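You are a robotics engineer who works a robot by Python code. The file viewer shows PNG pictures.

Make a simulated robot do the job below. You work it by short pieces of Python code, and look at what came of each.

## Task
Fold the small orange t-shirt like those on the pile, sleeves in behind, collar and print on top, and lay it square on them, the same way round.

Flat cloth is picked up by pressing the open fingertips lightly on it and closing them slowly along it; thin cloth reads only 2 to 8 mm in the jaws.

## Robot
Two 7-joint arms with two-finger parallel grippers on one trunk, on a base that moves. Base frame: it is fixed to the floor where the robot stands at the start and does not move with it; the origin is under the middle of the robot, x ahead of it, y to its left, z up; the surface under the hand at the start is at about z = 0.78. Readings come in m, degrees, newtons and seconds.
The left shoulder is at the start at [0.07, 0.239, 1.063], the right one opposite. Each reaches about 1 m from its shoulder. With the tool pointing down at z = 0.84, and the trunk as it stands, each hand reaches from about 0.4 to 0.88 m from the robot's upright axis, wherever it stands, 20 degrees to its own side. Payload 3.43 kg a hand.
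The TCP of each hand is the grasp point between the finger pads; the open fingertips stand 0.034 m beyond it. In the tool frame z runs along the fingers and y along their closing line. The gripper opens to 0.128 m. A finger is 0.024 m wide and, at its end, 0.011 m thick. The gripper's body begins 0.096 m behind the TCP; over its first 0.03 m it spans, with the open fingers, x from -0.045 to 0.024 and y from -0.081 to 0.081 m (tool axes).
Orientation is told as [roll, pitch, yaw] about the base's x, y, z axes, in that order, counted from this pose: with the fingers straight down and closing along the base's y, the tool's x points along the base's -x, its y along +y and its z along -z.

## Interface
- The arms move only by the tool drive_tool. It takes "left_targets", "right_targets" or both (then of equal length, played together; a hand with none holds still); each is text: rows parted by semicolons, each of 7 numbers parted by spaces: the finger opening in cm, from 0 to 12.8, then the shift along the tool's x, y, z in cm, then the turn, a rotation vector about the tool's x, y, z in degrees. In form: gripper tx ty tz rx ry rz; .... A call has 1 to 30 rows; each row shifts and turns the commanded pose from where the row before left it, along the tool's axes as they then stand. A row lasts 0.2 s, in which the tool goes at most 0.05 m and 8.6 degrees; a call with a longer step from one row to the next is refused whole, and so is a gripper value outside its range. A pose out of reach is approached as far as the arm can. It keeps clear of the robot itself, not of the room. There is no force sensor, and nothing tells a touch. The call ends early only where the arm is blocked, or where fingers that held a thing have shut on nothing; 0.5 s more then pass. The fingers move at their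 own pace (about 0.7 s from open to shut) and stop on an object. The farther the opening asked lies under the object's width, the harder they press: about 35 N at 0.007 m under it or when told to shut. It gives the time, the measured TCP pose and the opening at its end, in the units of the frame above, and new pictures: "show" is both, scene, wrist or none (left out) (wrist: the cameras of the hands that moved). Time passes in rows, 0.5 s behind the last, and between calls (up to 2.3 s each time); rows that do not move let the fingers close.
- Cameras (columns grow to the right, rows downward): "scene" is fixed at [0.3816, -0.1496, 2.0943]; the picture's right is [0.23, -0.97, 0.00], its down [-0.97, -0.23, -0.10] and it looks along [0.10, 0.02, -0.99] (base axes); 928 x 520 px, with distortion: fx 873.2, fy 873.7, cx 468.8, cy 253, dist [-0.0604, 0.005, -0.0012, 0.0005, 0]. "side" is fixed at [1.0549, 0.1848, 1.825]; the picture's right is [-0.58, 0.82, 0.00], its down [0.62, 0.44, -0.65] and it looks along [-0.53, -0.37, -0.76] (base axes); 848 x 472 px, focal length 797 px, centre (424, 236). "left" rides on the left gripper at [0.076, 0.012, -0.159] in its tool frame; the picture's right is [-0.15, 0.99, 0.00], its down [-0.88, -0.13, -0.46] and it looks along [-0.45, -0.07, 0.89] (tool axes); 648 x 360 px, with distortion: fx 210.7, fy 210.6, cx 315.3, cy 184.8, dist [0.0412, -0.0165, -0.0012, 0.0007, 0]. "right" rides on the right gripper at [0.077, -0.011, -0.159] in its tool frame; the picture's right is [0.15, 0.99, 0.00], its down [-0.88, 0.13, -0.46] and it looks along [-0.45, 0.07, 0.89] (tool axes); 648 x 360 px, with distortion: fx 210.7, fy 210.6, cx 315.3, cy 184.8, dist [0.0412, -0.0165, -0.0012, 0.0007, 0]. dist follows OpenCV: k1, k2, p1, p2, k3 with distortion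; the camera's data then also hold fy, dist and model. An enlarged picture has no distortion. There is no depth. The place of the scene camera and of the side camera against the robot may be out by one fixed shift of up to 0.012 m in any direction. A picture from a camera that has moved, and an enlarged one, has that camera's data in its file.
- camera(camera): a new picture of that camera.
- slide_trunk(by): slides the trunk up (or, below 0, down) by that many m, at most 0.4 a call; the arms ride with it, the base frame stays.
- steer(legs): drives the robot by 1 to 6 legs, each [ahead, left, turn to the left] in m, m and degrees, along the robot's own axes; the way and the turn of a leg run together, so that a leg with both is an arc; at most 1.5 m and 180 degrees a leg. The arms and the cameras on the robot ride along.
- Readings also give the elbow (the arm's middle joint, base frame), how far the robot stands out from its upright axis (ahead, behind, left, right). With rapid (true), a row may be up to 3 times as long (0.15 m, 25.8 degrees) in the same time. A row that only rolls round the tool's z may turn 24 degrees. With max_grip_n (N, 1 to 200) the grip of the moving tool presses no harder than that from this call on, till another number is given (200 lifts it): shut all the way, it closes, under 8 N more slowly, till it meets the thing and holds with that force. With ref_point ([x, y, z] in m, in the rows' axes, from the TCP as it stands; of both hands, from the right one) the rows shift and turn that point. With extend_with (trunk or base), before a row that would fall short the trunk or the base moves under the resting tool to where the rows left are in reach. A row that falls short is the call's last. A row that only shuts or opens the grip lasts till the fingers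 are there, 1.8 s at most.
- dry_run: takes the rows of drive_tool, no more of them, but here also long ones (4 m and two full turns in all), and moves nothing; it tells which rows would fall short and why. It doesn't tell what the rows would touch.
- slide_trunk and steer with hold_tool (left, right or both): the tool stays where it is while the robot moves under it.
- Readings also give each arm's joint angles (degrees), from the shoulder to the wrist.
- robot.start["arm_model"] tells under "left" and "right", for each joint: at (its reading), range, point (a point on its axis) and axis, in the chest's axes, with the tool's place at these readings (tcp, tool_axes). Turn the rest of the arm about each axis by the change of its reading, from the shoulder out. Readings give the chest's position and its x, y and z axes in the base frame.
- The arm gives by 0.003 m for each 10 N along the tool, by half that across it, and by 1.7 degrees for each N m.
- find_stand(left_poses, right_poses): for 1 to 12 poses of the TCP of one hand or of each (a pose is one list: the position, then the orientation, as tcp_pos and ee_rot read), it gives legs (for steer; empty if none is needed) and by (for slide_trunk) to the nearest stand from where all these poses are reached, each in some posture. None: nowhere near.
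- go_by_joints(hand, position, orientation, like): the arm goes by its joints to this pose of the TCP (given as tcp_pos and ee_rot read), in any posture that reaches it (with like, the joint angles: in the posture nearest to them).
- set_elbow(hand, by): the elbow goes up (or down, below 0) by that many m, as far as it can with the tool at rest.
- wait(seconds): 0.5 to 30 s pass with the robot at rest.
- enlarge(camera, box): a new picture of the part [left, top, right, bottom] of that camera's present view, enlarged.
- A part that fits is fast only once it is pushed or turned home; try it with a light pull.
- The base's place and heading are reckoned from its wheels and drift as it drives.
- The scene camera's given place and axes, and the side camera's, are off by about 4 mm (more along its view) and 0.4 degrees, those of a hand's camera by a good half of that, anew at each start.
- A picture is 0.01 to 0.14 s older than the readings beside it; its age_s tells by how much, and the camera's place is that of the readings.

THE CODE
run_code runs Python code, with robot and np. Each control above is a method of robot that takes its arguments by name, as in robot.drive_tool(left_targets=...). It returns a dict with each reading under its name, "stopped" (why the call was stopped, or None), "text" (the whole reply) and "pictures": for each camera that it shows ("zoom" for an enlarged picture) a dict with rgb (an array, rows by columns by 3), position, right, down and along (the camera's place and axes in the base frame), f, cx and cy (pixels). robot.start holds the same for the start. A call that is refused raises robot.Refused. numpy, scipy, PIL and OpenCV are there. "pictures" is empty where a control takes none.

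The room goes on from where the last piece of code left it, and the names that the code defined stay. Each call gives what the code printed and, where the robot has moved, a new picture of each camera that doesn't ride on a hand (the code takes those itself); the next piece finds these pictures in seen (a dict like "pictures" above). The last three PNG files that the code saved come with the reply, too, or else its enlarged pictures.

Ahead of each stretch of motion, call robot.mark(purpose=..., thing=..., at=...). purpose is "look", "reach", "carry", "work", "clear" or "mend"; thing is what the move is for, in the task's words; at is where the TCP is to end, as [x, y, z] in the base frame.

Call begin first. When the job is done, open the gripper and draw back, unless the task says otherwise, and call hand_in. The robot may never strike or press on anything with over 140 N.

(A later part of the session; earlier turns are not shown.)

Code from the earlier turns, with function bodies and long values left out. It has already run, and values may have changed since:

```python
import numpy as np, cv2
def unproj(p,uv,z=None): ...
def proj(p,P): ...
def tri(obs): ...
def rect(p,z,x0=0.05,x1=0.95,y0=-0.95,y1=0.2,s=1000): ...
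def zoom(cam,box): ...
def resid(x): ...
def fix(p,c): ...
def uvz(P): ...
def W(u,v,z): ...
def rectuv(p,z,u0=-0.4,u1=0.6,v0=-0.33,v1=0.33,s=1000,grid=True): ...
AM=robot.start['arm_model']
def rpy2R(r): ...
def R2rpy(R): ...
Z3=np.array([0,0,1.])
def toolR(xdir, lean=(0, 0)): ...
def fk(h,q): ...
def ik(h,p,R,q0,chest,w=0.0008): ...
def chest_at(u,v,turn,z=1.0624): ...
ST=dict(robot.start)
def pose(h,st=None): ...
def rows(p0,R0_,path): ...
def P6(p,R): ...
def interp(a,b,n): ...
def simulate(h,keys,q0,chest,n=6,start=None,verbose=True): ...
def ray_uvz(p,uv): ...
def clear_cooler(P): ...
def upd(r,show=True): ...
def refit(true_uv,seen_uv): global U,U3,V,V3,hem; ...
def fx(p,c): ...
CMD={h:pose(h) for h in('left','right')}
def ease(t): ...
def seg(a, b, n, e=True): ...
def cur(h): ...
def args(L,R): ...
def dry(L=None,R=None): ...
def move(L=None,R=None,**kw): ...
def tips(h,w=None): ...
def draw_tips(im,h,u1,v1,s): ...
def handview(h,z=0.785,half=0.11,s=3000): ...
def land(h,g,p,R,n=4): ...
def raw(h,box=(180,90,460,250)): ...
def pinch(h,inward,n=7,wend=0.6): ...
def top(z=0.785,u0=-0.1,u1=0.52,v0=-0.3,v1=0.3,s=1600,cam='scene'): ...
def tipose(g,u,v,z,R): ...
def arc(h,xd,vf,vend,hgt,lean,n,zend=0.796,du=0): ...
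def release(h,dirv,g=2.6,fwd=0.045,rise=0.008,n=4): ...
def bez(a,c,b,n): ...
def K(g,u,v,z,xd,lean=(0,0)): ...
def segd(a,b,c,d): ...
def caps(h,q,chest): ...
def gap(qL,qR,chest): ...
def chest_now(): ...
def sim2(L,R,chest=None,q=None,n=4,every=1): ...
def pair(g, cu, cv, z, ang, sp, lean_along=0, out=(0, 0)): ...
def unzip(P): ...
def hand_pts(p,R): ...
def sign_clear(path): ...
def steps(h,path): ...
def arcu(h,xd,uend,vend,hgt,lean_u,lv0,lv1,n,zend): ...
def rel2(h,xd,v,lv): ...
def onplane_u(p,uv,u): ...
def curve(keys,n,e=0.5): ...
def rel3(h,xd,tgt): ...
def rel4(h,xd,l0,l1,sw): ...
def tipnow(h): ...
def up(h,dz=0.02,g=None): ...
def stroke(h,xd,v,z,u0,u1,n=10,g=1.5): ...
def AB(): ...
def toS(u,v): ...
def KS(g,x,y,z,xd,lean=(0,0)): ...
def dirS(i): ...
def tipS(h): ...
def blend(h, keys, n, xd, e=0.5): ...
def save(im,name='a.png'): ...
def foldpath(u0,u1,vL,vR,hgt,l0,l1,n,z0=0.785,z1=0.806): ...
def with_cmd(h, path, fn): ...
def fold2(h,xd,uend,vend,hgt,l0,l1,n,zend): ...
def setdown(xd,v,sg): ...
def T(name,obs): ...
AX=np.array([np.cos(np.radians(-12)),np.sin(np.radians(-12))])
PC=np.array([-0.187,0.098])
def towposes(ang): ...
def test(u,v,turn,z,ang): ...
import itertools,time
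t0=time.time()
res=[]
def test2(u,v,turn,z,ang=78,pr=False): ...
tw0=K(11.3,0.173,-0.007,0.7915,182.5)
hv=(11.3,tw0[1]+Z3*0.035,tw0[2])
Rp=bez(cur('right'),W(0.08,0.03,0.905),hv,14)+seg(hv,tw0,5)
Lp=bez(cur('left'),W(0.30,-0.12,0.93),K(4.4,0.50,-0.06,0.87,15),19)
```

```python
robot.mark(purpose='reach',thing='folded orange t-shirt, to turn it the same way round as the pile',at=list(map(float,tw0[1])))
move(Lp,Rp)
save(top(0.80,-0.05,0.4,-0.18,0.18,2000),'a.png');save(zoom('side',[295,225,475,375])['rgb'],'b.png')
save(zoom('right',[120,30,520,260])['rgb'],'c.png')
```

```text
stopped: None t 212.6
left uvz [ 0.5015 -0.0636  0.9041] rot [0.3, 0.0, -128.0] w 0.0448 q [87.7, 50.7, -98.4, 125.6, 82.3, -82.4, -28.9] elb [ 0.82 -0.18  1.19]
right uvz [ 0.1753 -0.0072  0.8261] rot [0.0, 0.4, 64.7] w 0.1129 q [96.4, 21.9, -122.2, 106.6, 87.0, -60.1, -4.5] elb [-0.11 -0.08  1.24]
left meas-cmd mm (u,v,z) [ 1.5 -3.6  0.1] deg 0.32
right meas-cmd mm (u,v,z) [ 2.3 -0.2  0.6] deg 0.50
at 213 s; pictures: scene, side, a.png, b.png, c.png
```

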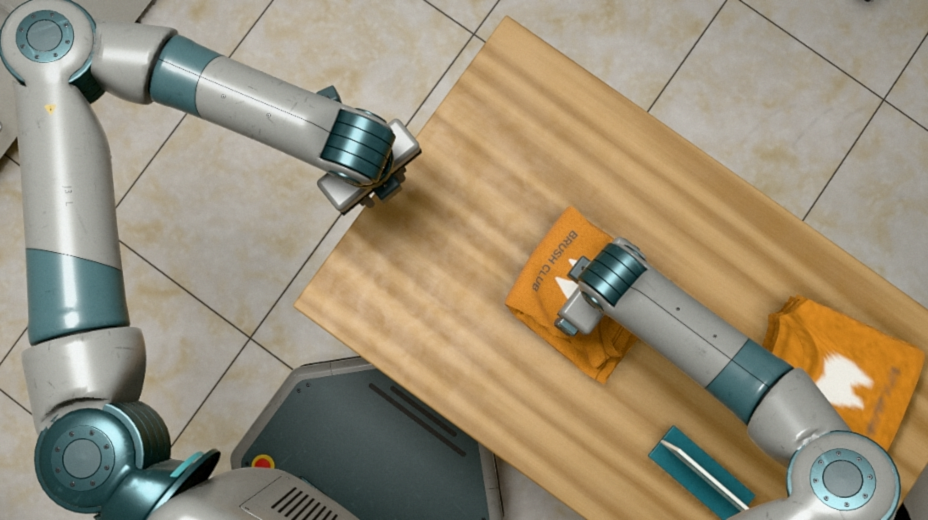

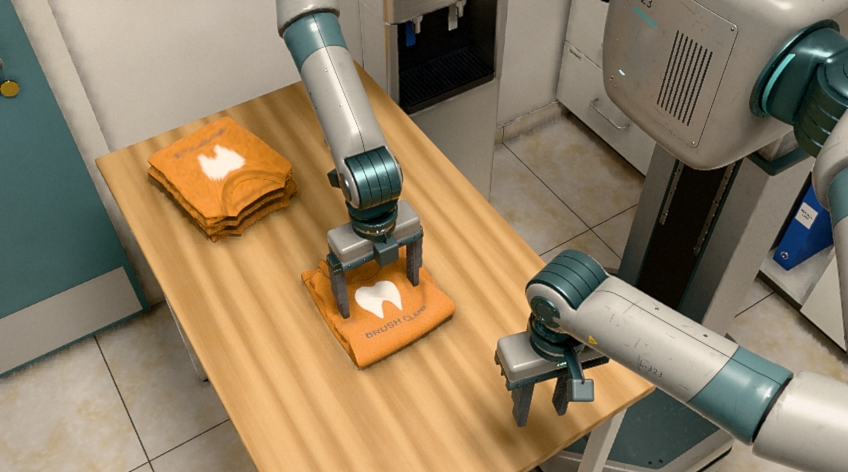

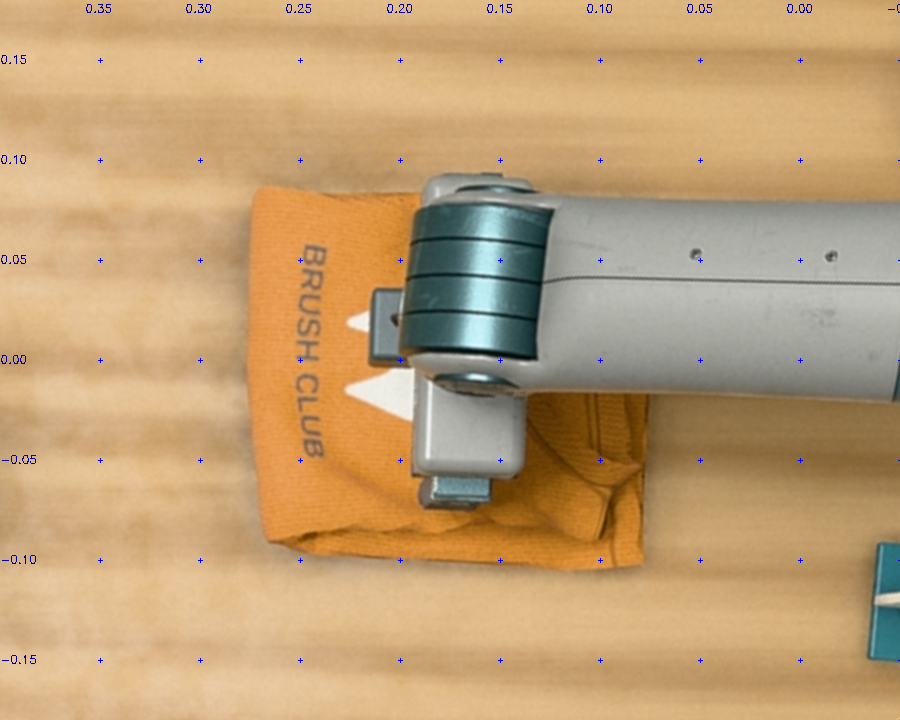

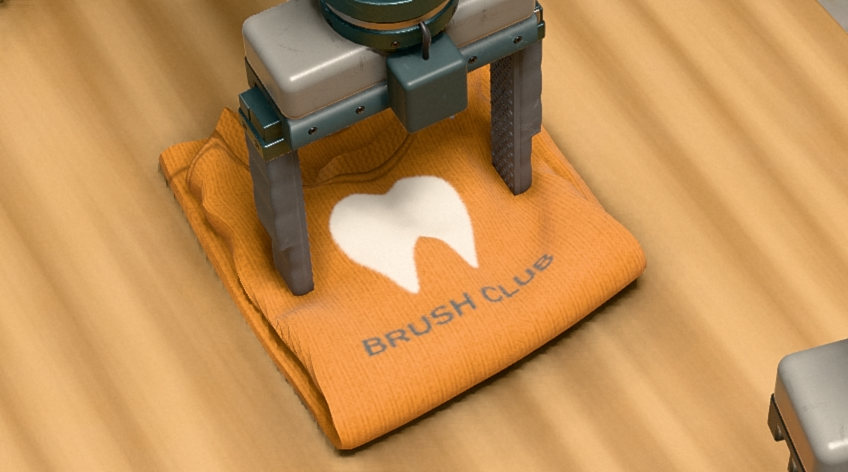

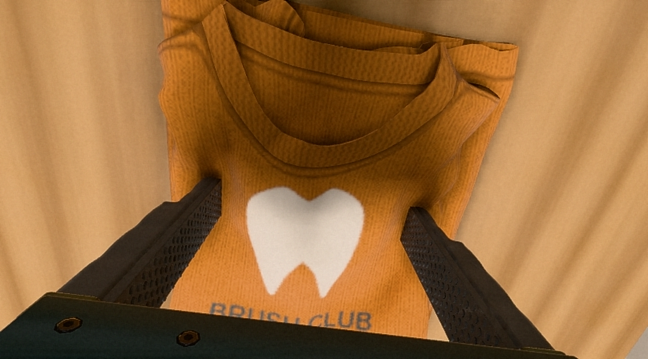

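```python
ref=zoom('right',[120,0,520,260])['rgb']
def twpose(a,z=0.7912):
    s=(a-182.5)/165.5;k=ease(min(1,max(0,(s-0.15)/0.85)))
    return K(11.3,0.173+(0.089-0.173)*k,-0.007+(0.039+0.007)*k,z,a)
Rp=[twpose(a) for a in(185,190,197,204,210,213)]
robot.mark(purpose='work',thing='folded orange t-shirt, turned flat on the table the same way round as the pile',at=list(map(float,twpose(348)[1])))
move(None,Rp)
save(top(0.80,-0.05,0.4,-0.18,0.18,2000),'a.png');save(zoom('side',[285,225,485,385])['rgb'],'b.png')
save(np.vstack([ref,zoom('right',[120,0,520,260])['rgb']]),'c.png')
```

```text
stopped: None t 214.1
left uvz [ 0.5014 -0.0637  0.9041] rot [0.3, 0.0, -128.0] w 0.0448 q [87.0, 50.6, -98.9, 125.5, 81.4, -81.8, -28.8] elb [ 0.82 -0.18  1.19]
right uvz [ 0.1751 -0.0069  0.8256] rot [-0.3, 0.4, 34.4] w 0.1129 q [95.3, 21.9, -121.9, 106.1, 86.0, -60.3, 26.1] elb [-0.11 -0.08  1.23]
right meas-cmd mm (u,v,z) [ 2.5 -0.2  0.4] deg 0.71
at 214 s; pictures: scene, side, a.png, b.png, c.png
```

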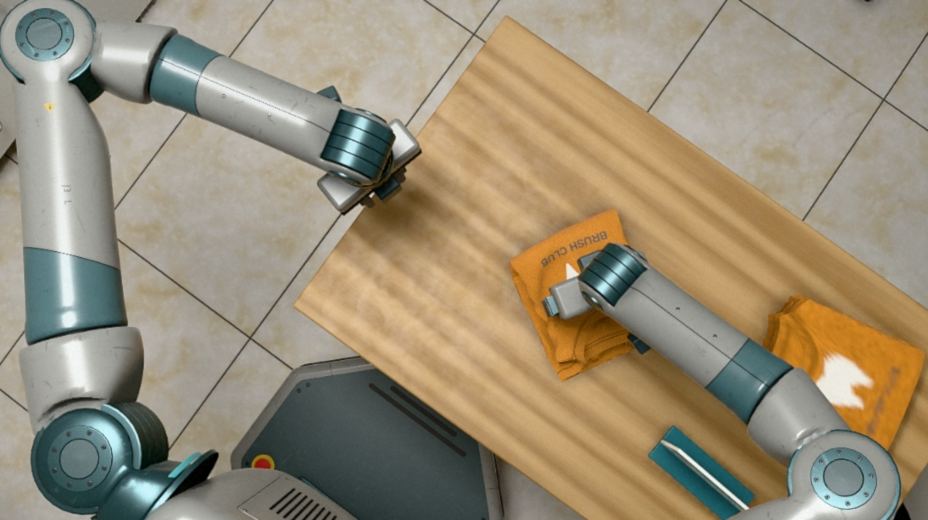

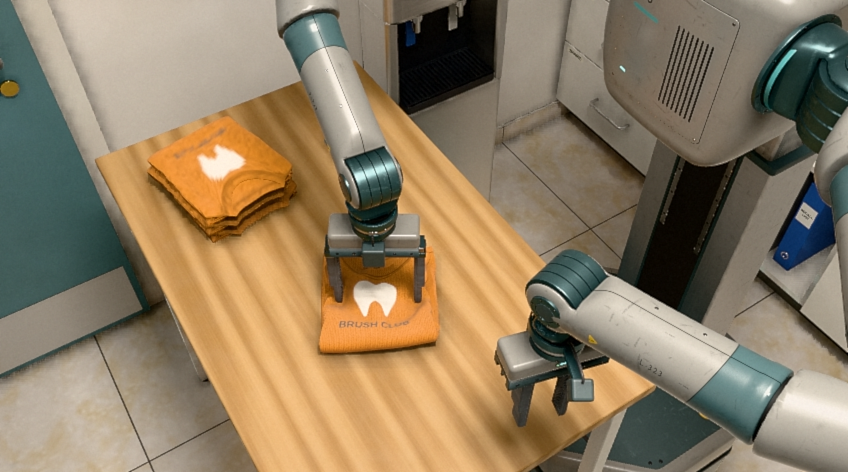

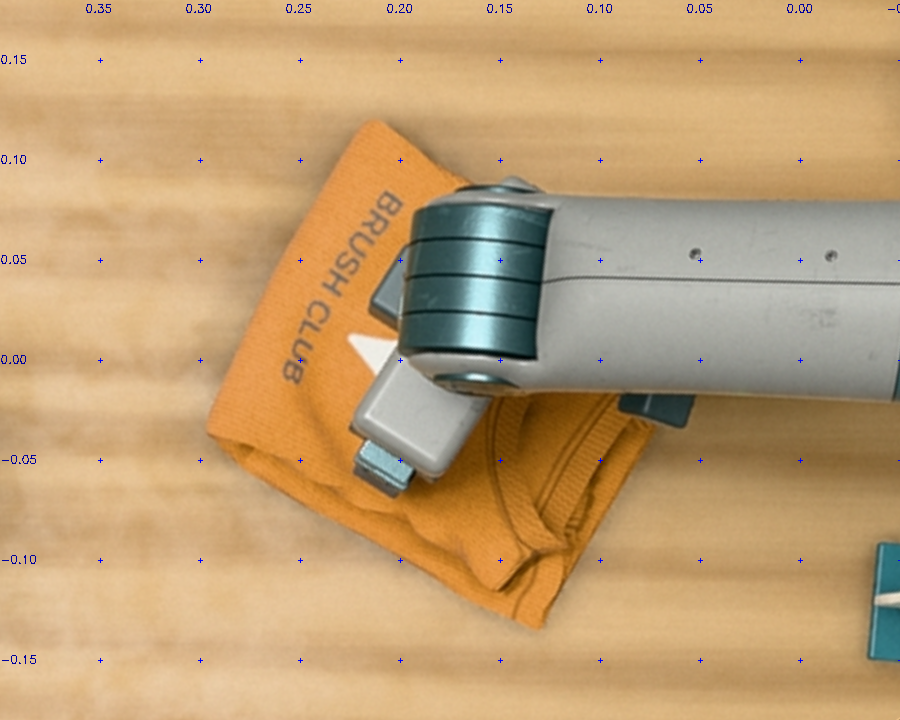

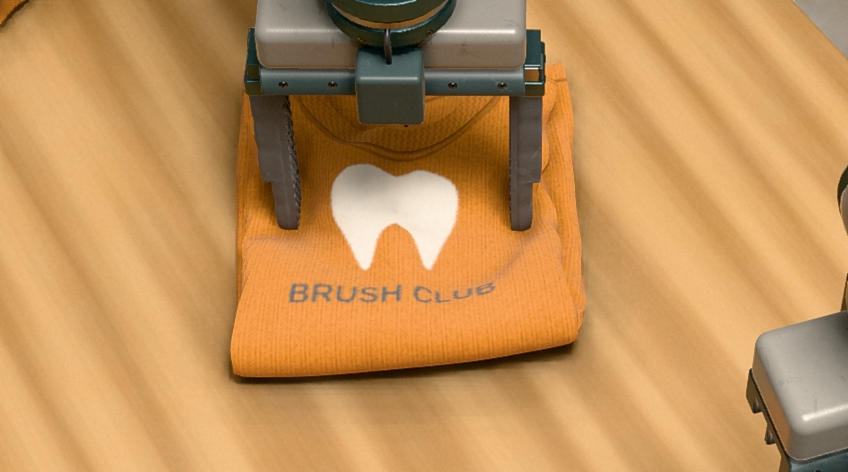

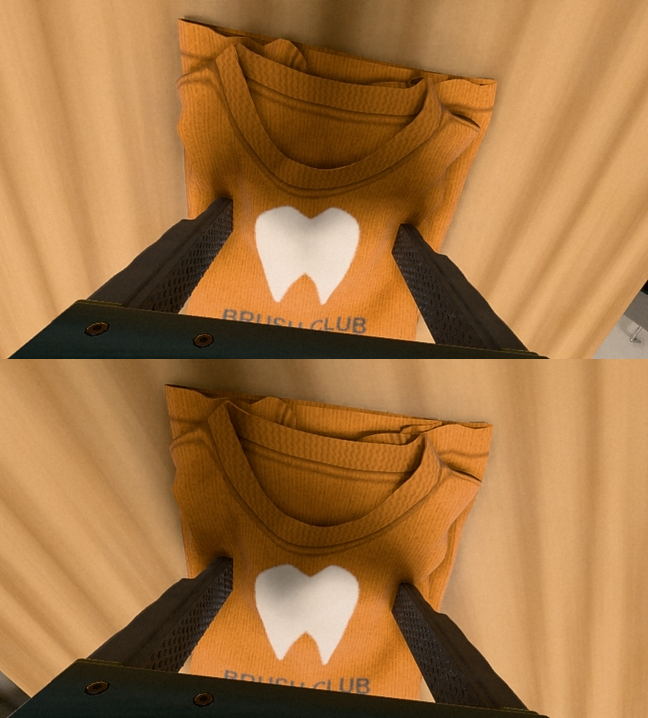

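```python
ref2=zoom('right',[120,0,520,260])['rgb']
Rp=[twpose(a) for a in(216,222,229,237,245,253,260,265,268)]
move(None,Rp)
save(top(0.80,-0.05,0.4,-0.18,0.18,2000),'a.png');save(zoom('side',[260,205,480,385])['rgb'],'b.png')
save(np.vstack([ref2,zoom('right',[120,0,520,260])['rgb']]),'c.png')
```

```text
stopped: None t 216.6
left uvz [ 0.5014 -0.0636  0.9042] rot [0.3, 0.0, -128.0] w 0.0448 q [86.9, 50.6, -98.9, 125.4, 81.3, -81.8, -28.9] elb [ 0.82 -0.18  1.19]
right uvz [0.1424 0.0115 0.8257] rot [-0.2, 0.1, -20.8] w 0.1125 q [94.3, 26.1, -120.8, 104.2, 86.4, -61.2, 75.3] elb [-0.14 -0.09  1.23]
right meas-cmd mm (u,v,z) [2.8 0.2 0.5] deg 0.37
at 217 s; pictures: scene, side, a.png, b.png, c.png
```

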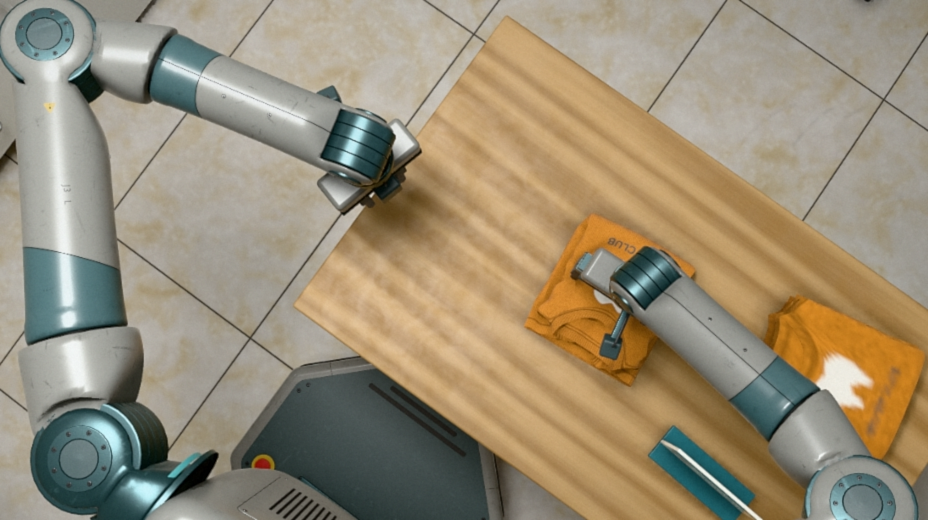

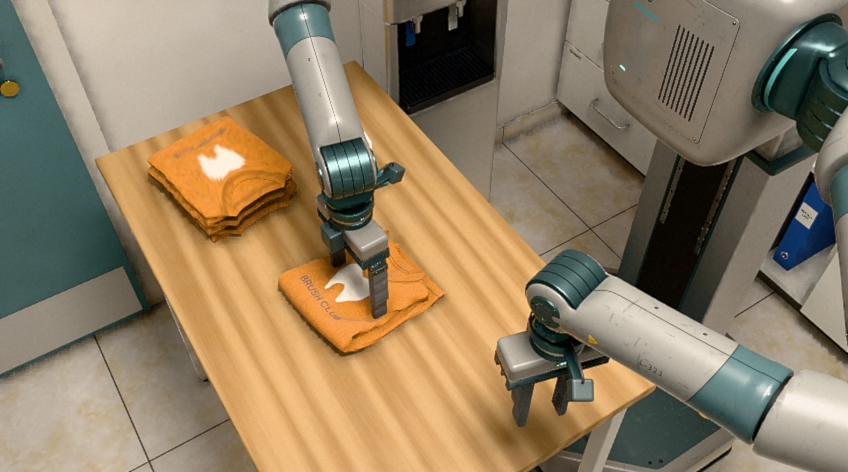

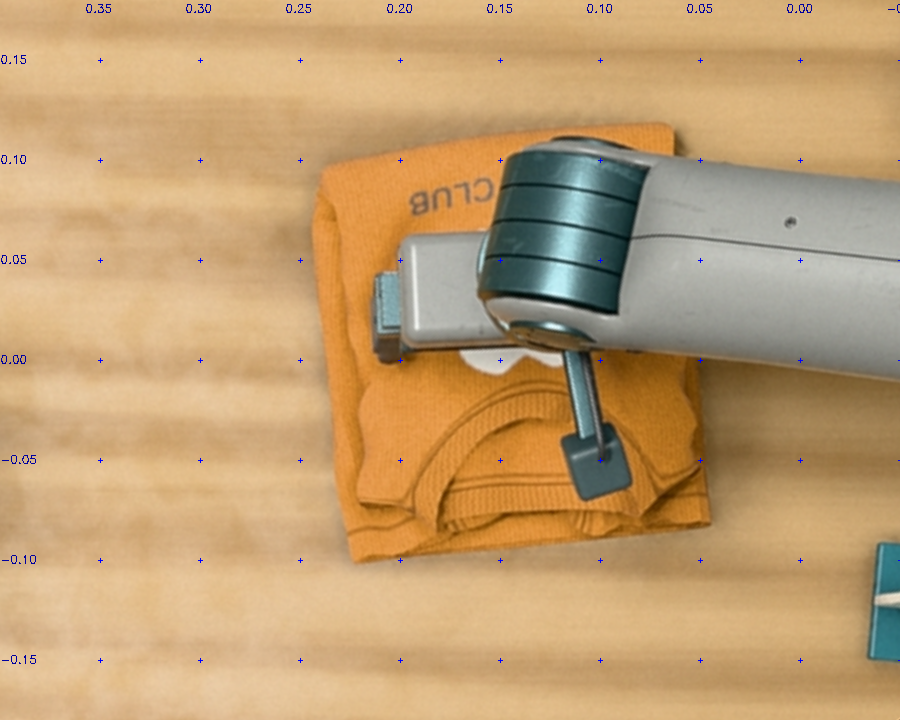

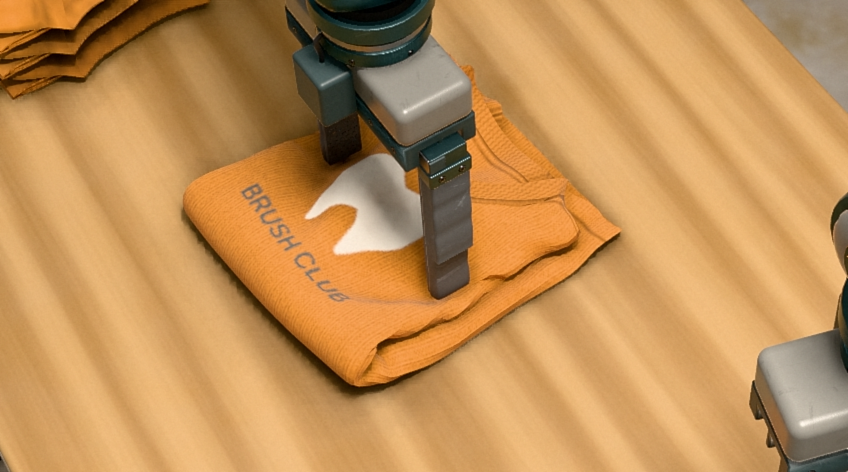

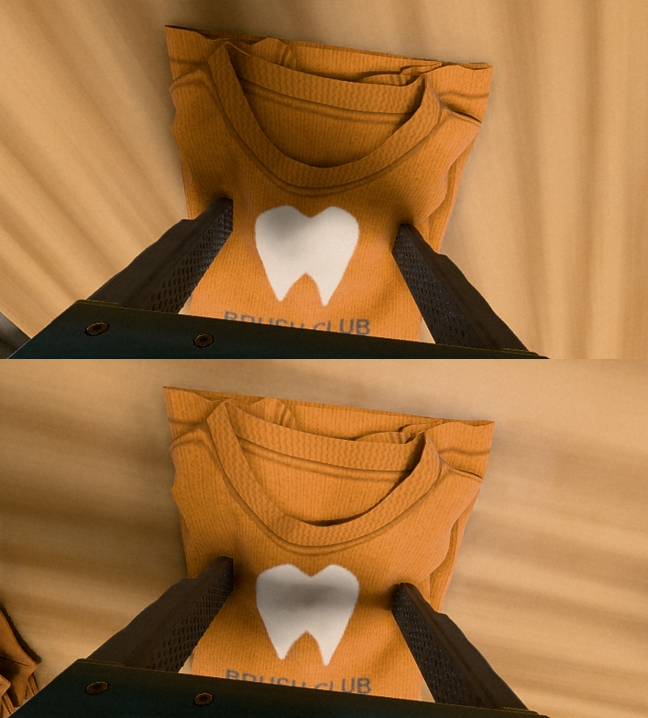

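```python
def tw2(a,z=0.7912):
    s=min(1,(a-182.5)/165.5);k=ease(min(1,max(0,(s-0.15)/0.85)))
    k0=ease(((268-182.5)/165.5-0.15)/0.85);f=(k-k0)/(1-k0)
    return K(11.3,0.173+(0.089-0.173)*k-0.006*f,-0.007+0.046*k+0.003*f,z,a)
Rp=[tw2(a) for a in(271,277,284,292,300,308,316,324,332,339,345,350,353)]
Rp+=[K(11.3,0.086,0.0412,0.7912,351),K(11.3,0.089,0.0405,0.7912,348.5)]
print(steps('right',Rp),sign_clear(Rp))
if 'every row' in dry(None,Rp):
    move(None,Rp)
    save(top(0.80,-0.33,0.25,-0.12,0.24,1600),'a.png');save(zoom('side',[230,175,450,355])['rgb'],'b.png')
    save(np.vstack([ref,zoom('right',[120,0,520,260])['rgb']]),'c.png')
```

```text
[0.009 8.   ] 0.118
dry: every row is in reach
stopped: None t 220.2
left uvz [ 0.5011 -0.0636  0.9043] rot [0.3, 0.0, -128.0] w 0.0448 q [87.1, 50.7, -98.8, 125.5, 81.6, -81.9, -28.8] elb [ 0.82 -0.18  1.19]
right uvz [0.0904 0.0406 0.8261] rot [0.0, -0.3, -101.6] w 0.1125 q [93.9, 31.3, -119.7, 100.5, 87.8, -62.4, 146.9] elb [-0.17 -0.1   1.22]
right meas-cmd mm (u,v,z) [1.4 0.1 0.9] deg 0.30
at 220 s; pictures: scene, side, a.png, b.png, c.png
```

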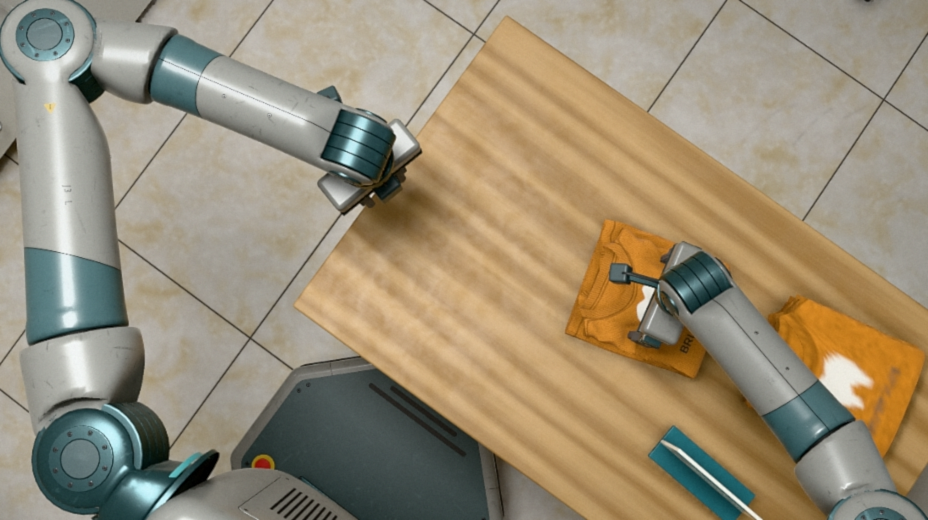

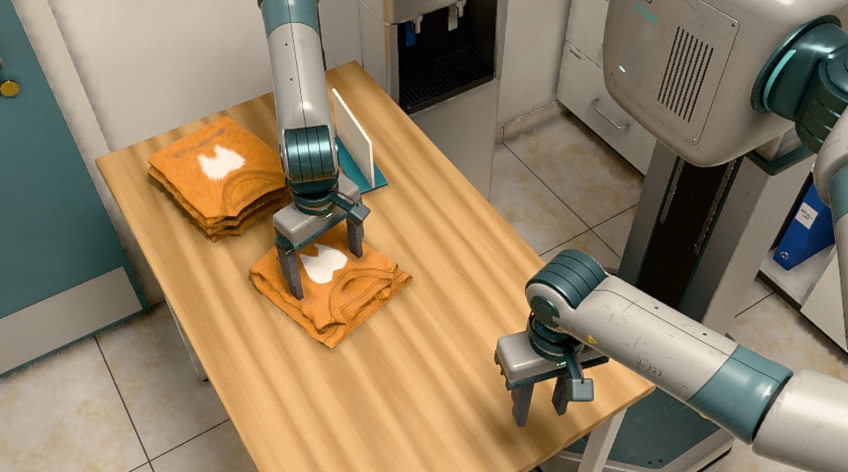

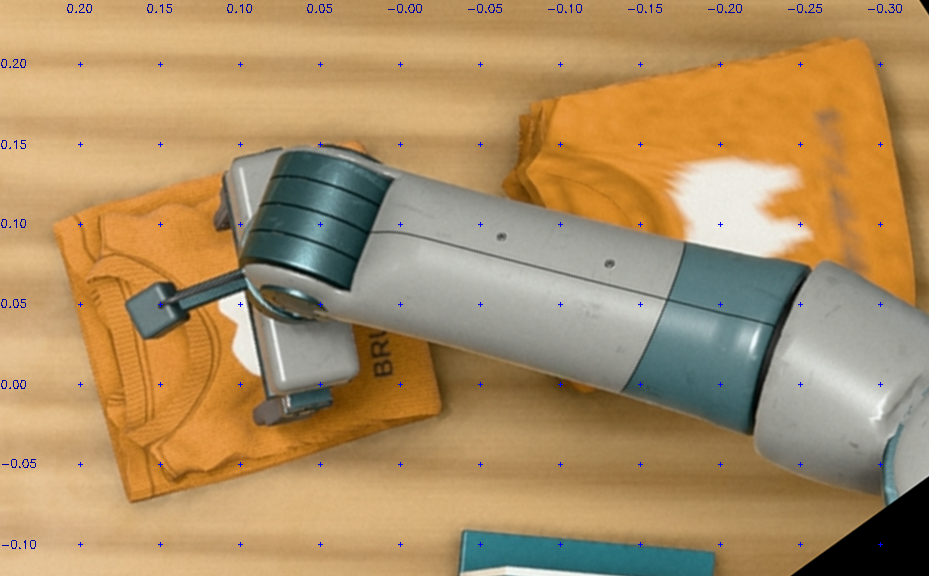

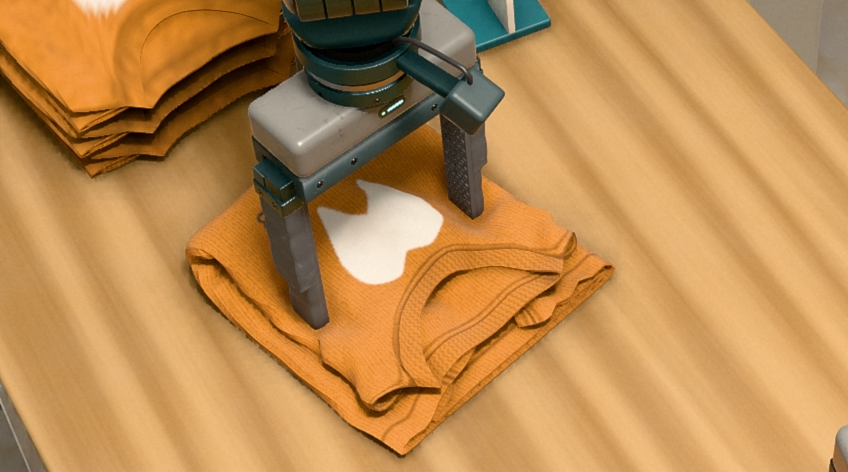

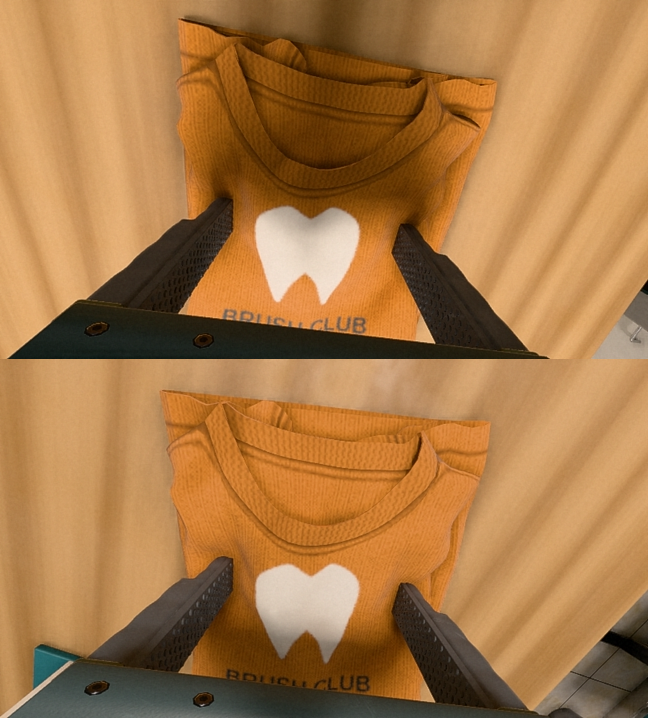

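```python
a=cur('right');lift=(11.3,a[1]+Z3*0.035,a[2])
hovR=K(4.6,-0.015,-0.01,0.86,262,(-4,0))
Rp=seg(a,lift,3,False)+bez(lift,W(0.07,0.03,0.905),hovR,13)
print(steps('right',Rp),sign_clear(Rp))
if 'every row' in dry(None,Rp):
    robot.mark(purpose='reach',thing='fold of the orange t-shirt',at=list(map(float,hovR[1])))
    move(None,Rp)
    save(top(0.805,-0.33,0.25,-0.12,0.24,1600),'a.png');save(zoom('side',[230,175,450,355])['rgb'],'b.png')
    save(zoom('right',[120,40,560,290])['rgb'],'c.png')
    q=np.array(ST['right_joint angles']);qL=np.array(ST['left_joint angles'])
    for s in np.linspace(0,1,6):
        ch=chest_at(0.269+(0.18-0.269)*s,-0.552+(0.142)*s,-40*s,1.30)
        q,e,E=ik('right',hovR[1],hovR[2],q,ch)
        x,y,PLf=fk('left',qL)
        print(round(s,1),q.round(),'err %.2f'%e,'elbow',uvz(E[3]).round(2),'cooler %.3f'%clear_cooler(E),gap(qL,q,ch),'left tcp',uvz(ch[1]@x+ch[0]).round(3))
```

```text
[0.013 8.315] 0.104
dry: every row is in reach
stopped: None t 223.8
left uvz [ 0.5007 -0.0635  0.9044] rot [0.3, 0.0, -128.0] w 0.0448 q [87.1, 50.6, -98.8, 125.4, 81.6, -81.9, -28.9] elb [ 0.82 -0.18  1.19]
right uvz [-0.016  -0.0097  0.8937] rot [3.7, -0.7, -14.9] w 0.0456 q [101.4, 50.9, -119.2, 113.5, 90.3, -65.1, 51.7] elb [-0.29 -0.2   1.25]
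right meas-cmd mm (u,v,z) [ 1.4  0.3 -0.2] deg 0.37
0.0 [  92.   49. -122.  108.   84.  -57.   51.] err 0.00 elbow [-0.27 -0.18  1.3 ] cooler 0.143 (np.float64(0.359), 'upper', 'upper') left tcp [ 0.506 -0.072  0.995]
0.2 [  91.   38. -120.  107.   84.  -58.   54.] err 0.00 elbow [-0.28 -0.17  1.29] cooler 0.140 (np.float64(0.312), 'box', 'body') left tcp [ 0.419 -0.015  0.995]
0.4 [  89.   28. -117.  106.   83.  -60.   55.] err 0.00 elbow [-0.29 -0.17  1.28] cooler 0.130 (np.float64(0.229), 'box', 'body') left tcp [0.329 0.032 0.995]
0.6 [  87.   19. -114.  105.   82.  -63.   56.] err 0.00 elbow [-0.3  -0.17  1.27] cooler 0.116 (np.float64(0.154), 'box', 'body') left tcp [0.237 0.068 0.995]
0.8 [  85.   10. -112.  104.   81.  -66.   56.] err 0.00 elbow [-0.3  -0.17  1.25] cooler 0.103 (np.float64(0.097), 'box', 'body') left tcp [0.145 0.095 0.995]
1.0 [  84.    2. -111.  103.   81.  -67.   56.] err 0.00 elbow [-0.3  -0.17  1.25] cooler 0.097 (np.float64(0.043), 'box', 'wrist') left tcp [0.053 0.11  0.995]
at 224 s; pictures: scene, side, a.png, b.png, c.png
```

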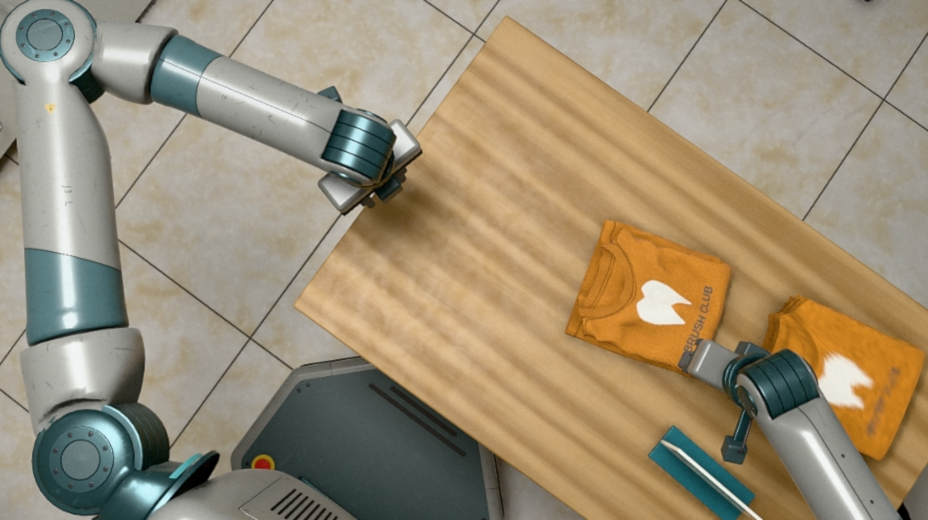

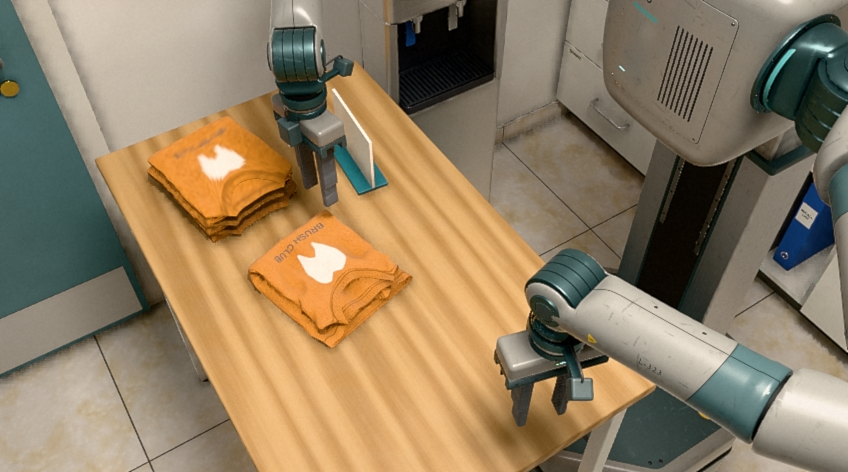

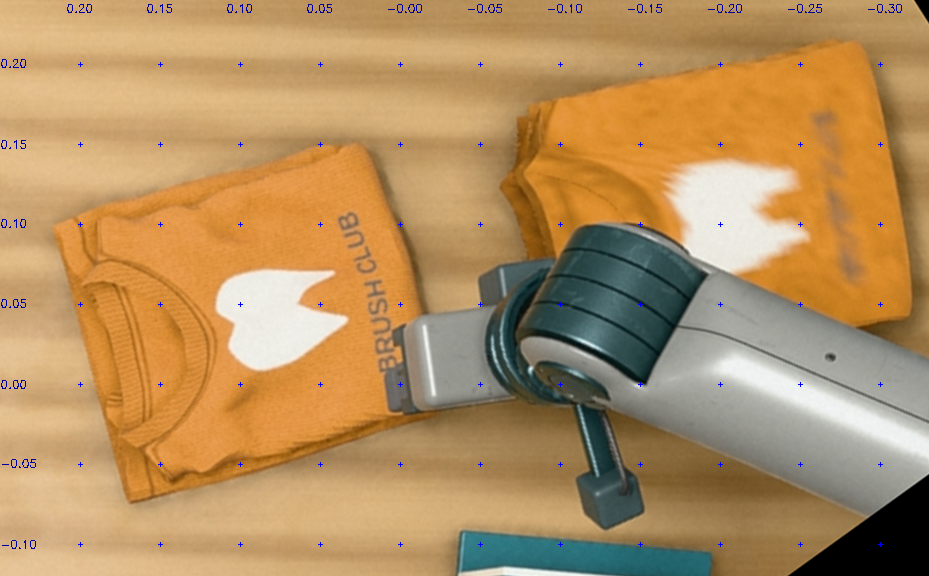

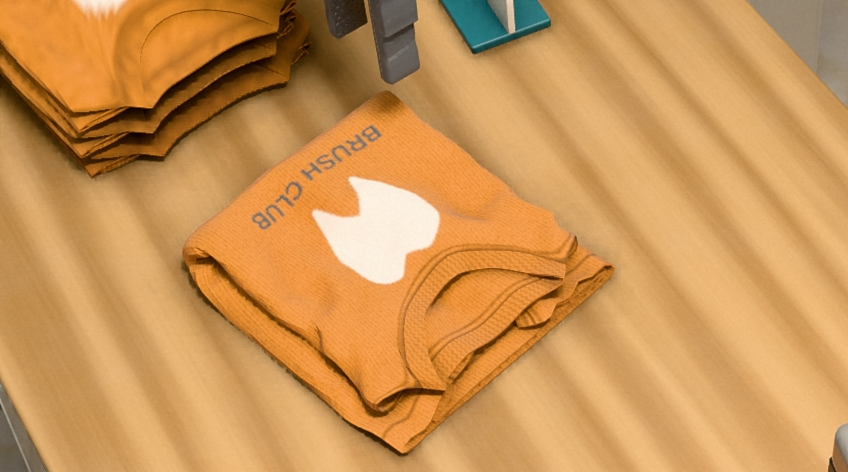

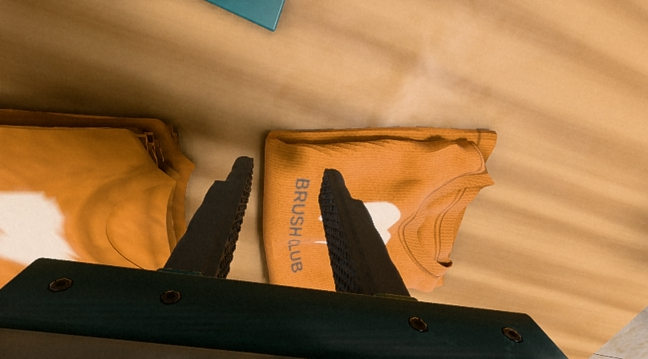

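```python
refR=robot.camera(camera='right')['pictures']['right'];refRz=zoom('right',[120,40,560,290])
for (bu,bv,turn,cz) in((0.18,-0.41,-38,1.2075),(0.18,-0.41,-38,1.28),(0.17,-0.42,-35,1.2075)):
    print('---',bu,bv,turn,cz)
    q={h:np.array(ST[h+'_joint angles']) for h in('left','right')}
    for s in np.linspace(0,1,5):
        ch=chest_at(0.269+(bu-0.269)*s,-0.552+(bv+0.552)*s,turn*s,cz)
        q['right'],e,E=ik('right',hovR[1],hovR[2],q['right'],ch)
    x,y,_=fk('left',q['left']);print(gap(q['left'],q['right'],ch),uvz(ch[1]@x+ch[0]).round(3))
    L,R=towposes(78);sim2(L,R,ch,q,n=5)
```

```text
--- 0.18 -0.41 -38 1.2075
(np.float64(0.054), 'box', 'body') [0.071 0.115 0.902]
0 L [  82.   35. -103.  106.   84.  -83.  -58.] [0.28 0.21 1.15] R [  85.    6. -109.  103.   88.  -65.   46.] [-0.32 -0.18  1.16] err 0.0 (np.float64(0.021), 'box', 'box') cooler 0.02
1 L [  88.   32. -100.  102.   91.  -89.  -60.] [0.25 0.21 1.19] R [  91.   11. -104.  104.   96.  -69.   41.] [-0.35 -0.2   1.21] err 0.0 (np.float64(0.021), 'box', 'box') cooler 0.03
2 L [ 87.  17. -98.  76.  93. -90. -70.] [0.14 0.18 1.19] R [  91.   18. -104.   94.  100.  -73.   22.] [-0.39 -0.24  1.21] err 0.0 (np.float64(0.021), 'box', 'box') cooler 0.02
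3 L [ 85.  -1. -98.  42.  93. -89. -87.] [0.04 0.1  1.17] R [  89.   21. -104.   80.  100.  -75.    6.] [-0.4  -0.26  1.2 ] err 0.0 (np.float64(0.021), 'box', 'box') cooler 0.01
--- 0.18 -0.41 -38 1.28
(np.float64(0.057), 'box', 'wrist') [0.071 0.115 0.975]
0 L [  76.   33. -106.  100.   79.  -78.  -60.] [0.27 0.21 1.18] R [  77.    6. -110.   97.   81.  -64.   44.] [-0.31 -0.18  1.17] err 0.0 (np.float64(0.021), 'box', 'box') cooler 0.04
1 L [  82.   30. -103.   99.   86.  -84.  -61.] [0.24 0.21 1.22] R [  83.   10. -106.  101.   88.  -68.   40.] [-0.34 -0.2   1.23] err 0.0 (np.float64(0.021), 'box', 'box') cooler 0.06
2 L [  82.   15. -101.   73.   89.  -85.  -72.] [0.14 0.17 1.22] R [  84.   18. -105.   90.   94.  -70.   21.] [-0.38 -0.24  1.23] err 0.0 (np.float64(0.021), 'box', 'box') cooler 0.05
3 L [ 79.  -4. -99.  34.  90. -85. -91.] [0.02 0.08 1.2 ] R [  83.   20. -104.   76.   96.  -71.    5.] [-0.39 -0.25  1.22] err 0.0 (np.float64(0.021), 'box', 'box') cooler 0.04
--- 0.17 -0.42 -35 1.2075
(np.float64(0.055), 'box', 'body') [0.089 0.109 0.902]
0 L [  82.   33. -103.  103.   84.  -84.  -61.] [0.28 0.2  1.15] R [  87.    7. -111.  103.   89.  -62.   48.] [-0.33 -0.16  1.18] err 0.0 (np.float64(0.021), 'box', 'box') cooler 0.03
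1 L [  88.   29. -100.   99.   91.  -89.  -63.] [0.25 0.2  1.19] R [  93.   12. -106.  105.   97.  -67.   43.] [-0.35 -0.19  1.22] err 0.0 (np.float64(0.021), 'box', 'box') cooler 0.04
2 L [ 87.  14. -98.  73.  93. -90. -73.] [0.14 0.16 1.18] R [  93.   20. -106.   95.  101.  -70.   24.] [-0.4  -0.23  1.22] err 0.0 (np.float64(0.021), 'box', 'box') cooler 0.03
3 L [ 85.  -6. -98.  36.  93. -90. -91.] [0.03 0.08 1.17] R [  91.   23. -107.   82.  102.  -73.    8.] [-0.41 -0.25  1.21] err 0.0 (np.float64(0.021), 'box', 'box') cooler 0.02
at 224 s; pictures: 488_zoom.png
```

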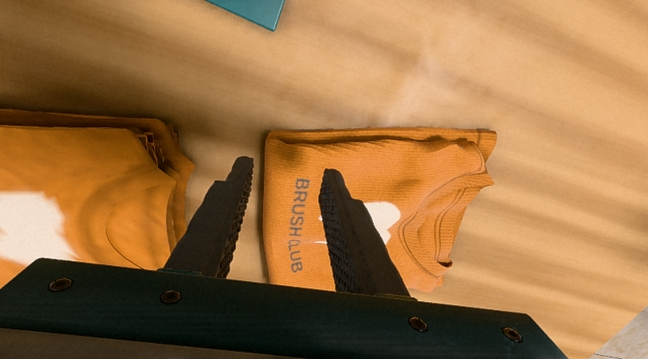

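```python
robot.mark(purpose='reach',thing='fold of the orange t-shirt, from a stand that also reaches the pile',at=list(map(float,hovR[1])))
r=robot.slide_trunk(by=0.075,hold_tool='right');upd(r)
print(ST['chest position'])
if r['stopped'] is None:
    r=robot.steer(legs=[[0.162,-0.055,-38]],hold_tool='right');upd(r)
    print(r['text'][:400])
for h in('left','right'): CMD[h]=pose(h)
print(ST['robot x, y, heading'],uvz(np.r_[ST['robot x, y, heading'][:2],0]),ST['chest position'])
save(zoom('right',[120,40,560,290])['rgb'],'a.png');save(robot.camera(camera='left')['pictures']['left']['rgb'],'b.png')
```

```text
stopped: None t 225.8
left uvz [ 0.501  -0.0633  0.9791] rot [0.3, 0.0, -128.0] w 0.0448 q [87.0, 50.7, -98.8, 125.4, 81.5, -81.9, -28.9] elb [ 0.82 -0.18  1.27]
right uvz [-0.0162 -0.0098  0.8938] rot [3.7, -0.6, -15.0] w 0.0456 q [94.4, 48.6, -122.2, 110.0, 84.1, -58.5, 53.0] elb [-0.28 -0.18  1.29]
[0.0238, -0.008, 1.2879]
stopped: None t 231.9
left uvz [0.0273 0.1043 0.9792] rot [0.3, -0.1, -168.2] w 0.0448 q [87.0, 50.6, -98.8, 125.5, 81.5, -81.9, -28.8] elb [0.34 0.22 1.27]
right uvz [-0.0324 -0.0167  0.8941] rot [3.9, -0.8, -17.2] w 0.0456 q [88.4, -0.3, -113.7, 104.8, 83.1, -63.8, 59.9] elb [-0.32 -0.18  1.26]
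clock: 231.9
left_tcp_pos: [0.5278, -0.4856, 0.9792]
left_ee_rot: [0.3, -0.1, -168.2]
left_width: 0.0448
left_joint angles: [87.0, 50.6, -98.8, 125.5, 81.5, -81.9, -28.8]
left_elbow: [0.755, -0.239, 1.269]
right_tcp_pos: [0.3931, -0.493, 0.8941]
right_ee_rot: [3.9, -0.8, -17.2]
right_width: 0.0456
right_joint angles: [88.4, -0.3, -113.7, 104.8, 83.1, -63.8, 59.9]
right_elbow: [0.134, -0.693, 1.264
[0.0974, -0.1547, -63.8] [ 0.16279405 -0.4214449   0.        ] [0.1039, -0.158, 1.2886]
at 232 s; pictures: scene, side, a.png, b.png
```

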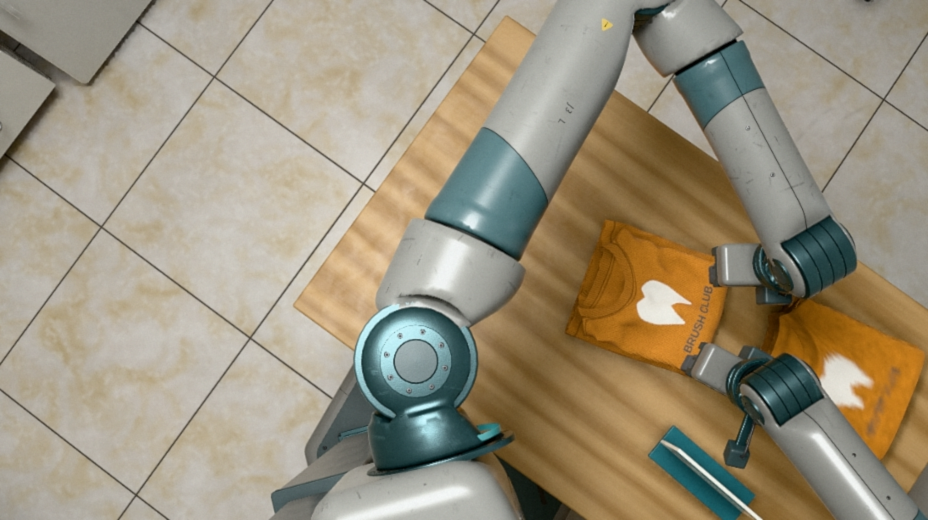

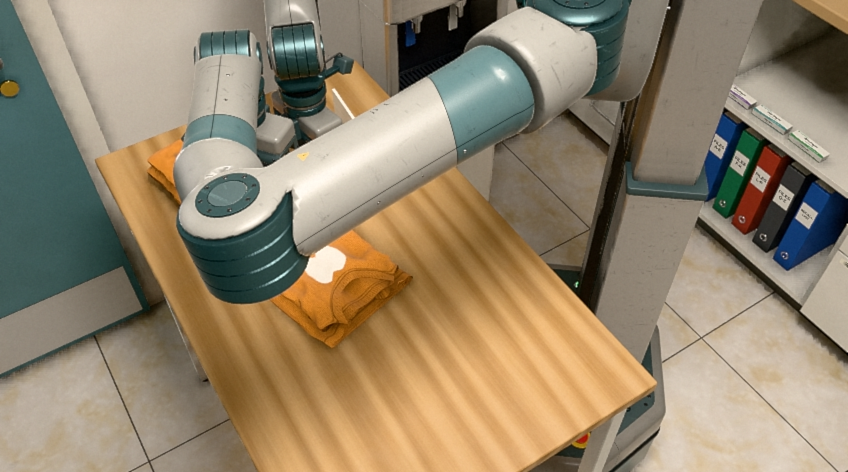

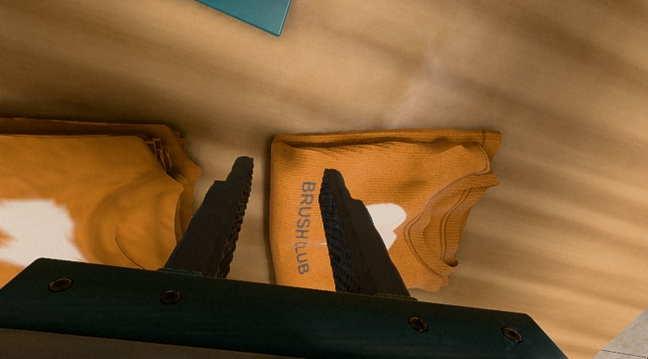

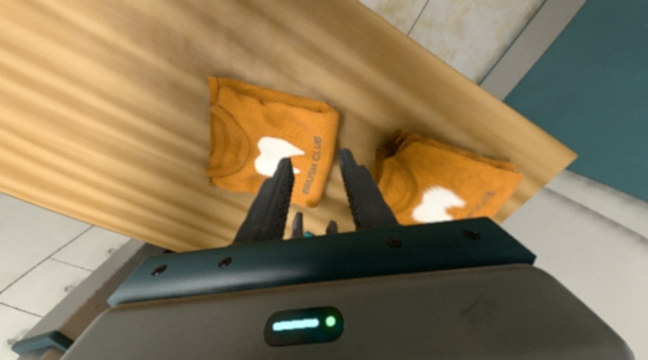

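```python
newRz=zoom('right',[120,40,560,290])
g0=cv2.cvtColor(refRz['rgb'],cv2.COLOR_RGB2GRAY);g1=cv2.cvtColor(newRz['rgb'],cv2.COLOR_RGB2GRAY)
pts=[(275,31,0.79),(265,132,0.80),(495,131,0.785),(493,183,0.81),(450,262,0.81),(302,181,0.81),(297,268,0.81),(399,210,0.81),(176,182,0.835),(155,140,0.825),(190,170,0.80),(30,193,0.836),(70,245,0.836),(480,148,0.805),(398,240,0.81)]
p0=np.float32([p[:2] for p in pts]).reshape(-1,1,2)
p1,st,er=cv2.calcOpticalFlowPyrLK(g0,g1,p0,None,winSize=(21,21),maxLevel=2)
def onplane(p,px,z):
    d=unproj(p,px)[0];o=np.array(p['position']);return uvz(o+d*(z-o[2])/d[2])[:2]
A=np.array([onplane(refRz,p[:2],p[2]) for p in pts]);B=np.array([onplane(newRz,q_[0],p[2]) for q_,p in zip(p1,pts)])
print(np.c_[A,B,(B-A)*1000,p1[:,0]-p0[:,0],er].round(3))
```

```text
[[-4.40000e-02 -9.20000e-02 -5.40000e-02 -9.80000e-02 -1.01560e+01
  -5.93500e+00  2.51800e+00  4.13000e+00  6.79300e+00]
 [-3.30000e-02 -2.00000e-02 -4.30000e-02 -2.50000e-02 -1.02560e+01
  -5.16800e+00  5.61400e+00  4.29400e+00  3.17500e+00]
 [ 1.69000e-01 -7.40000e-02  2.50000e-01 -1.87000e-01  8.10140e+01
  -1.12769e+02  1.76647e+02 -1.10372e+02  0.00000e+00]
 [ 1.75000e-01 -3.40000e-02  2.56000e-01 -2.80000e-02  8.08140e+01
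   5.62600e+00  8.12990e+01  2.40590e+01  1.36110e+01]
 [ 1.84000e-01  5.60000e-02  2.63000e-01  5.70000e-02  7.90750e+01
   4.29000e-01  7.82380e+01  1.28570e+01  2.56300e+01]
 [ 8.00000e-03  1.00000e-02 -7.00000e-03  6.00000e-03 -1.45990e+01
  -3.62200e+00  1.63700e+00  2.81600e+00  1.32880e+01]
 [ 3.20000e-02  1.01000e-01  1.80000e-02  9.80000e-02 -1.31320e+01
  -3.53100e+00  6.56300e+00  1.88700e+00  6.22400e+00]
 [ 1.03000e-01  1.40000e-02  9.30000e-02  1.20000e-02 -1.08690e+01
  -1.54700e+00  5.39700e+00  1.38100e+00  9.83600e+00]
 [-9.00000e-02  2.50000e-02 -1.01000e-01  1.80000e-02 -1.13240e+01
  -7.20800e+00  8.09200e+00  4.88000e+00  6.05700e+00]
 [-1.10000e-01  1.00000e-03 -1.21000e-01 -7.00000e-03 -1.08160e+01
  -7.44900e+00  7.69300e+00  6.07000e+00  9.04200e+00]
 [-8.60000e-02  2.90000e-02 -9.80000e-02  2.20000e-02 -1.11750e+01
  -6.64400e+00  7.11600e+00  4.83100e+00  4.26900e+00]
 [-1.90000e-01  6.10000e-02 -2.03000e-01  5.20000e-02 -1.27240e+01
  -9.07300e+00  9.89700e+00  7.61100e+00  3.33900e+00]
 [-1.64000e-01  1.02000e-01 -1.79000e-01  9.20000e-02 -1.52620e+01
  -1.01210e+01  7.30600e+00  3.95900e+00  8.33400e+00]
 [ 1.48000e-01 -5.80000e-02  2.28000e-01 -9.00000e-02  7.99780e+01
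  -3.15950e+01  1.10714e+02 -1.04280e+01  1.61090e+01]
 [ 1.18000e-01  4.50000e-02  1.06000e-01  4.30000e-02 -1.20330e+01
  -1.77500e+00  5.49600e+00  4.15000e-01  2.09790e+01]]
at 232 s; pictures: 494_zoom.png
```

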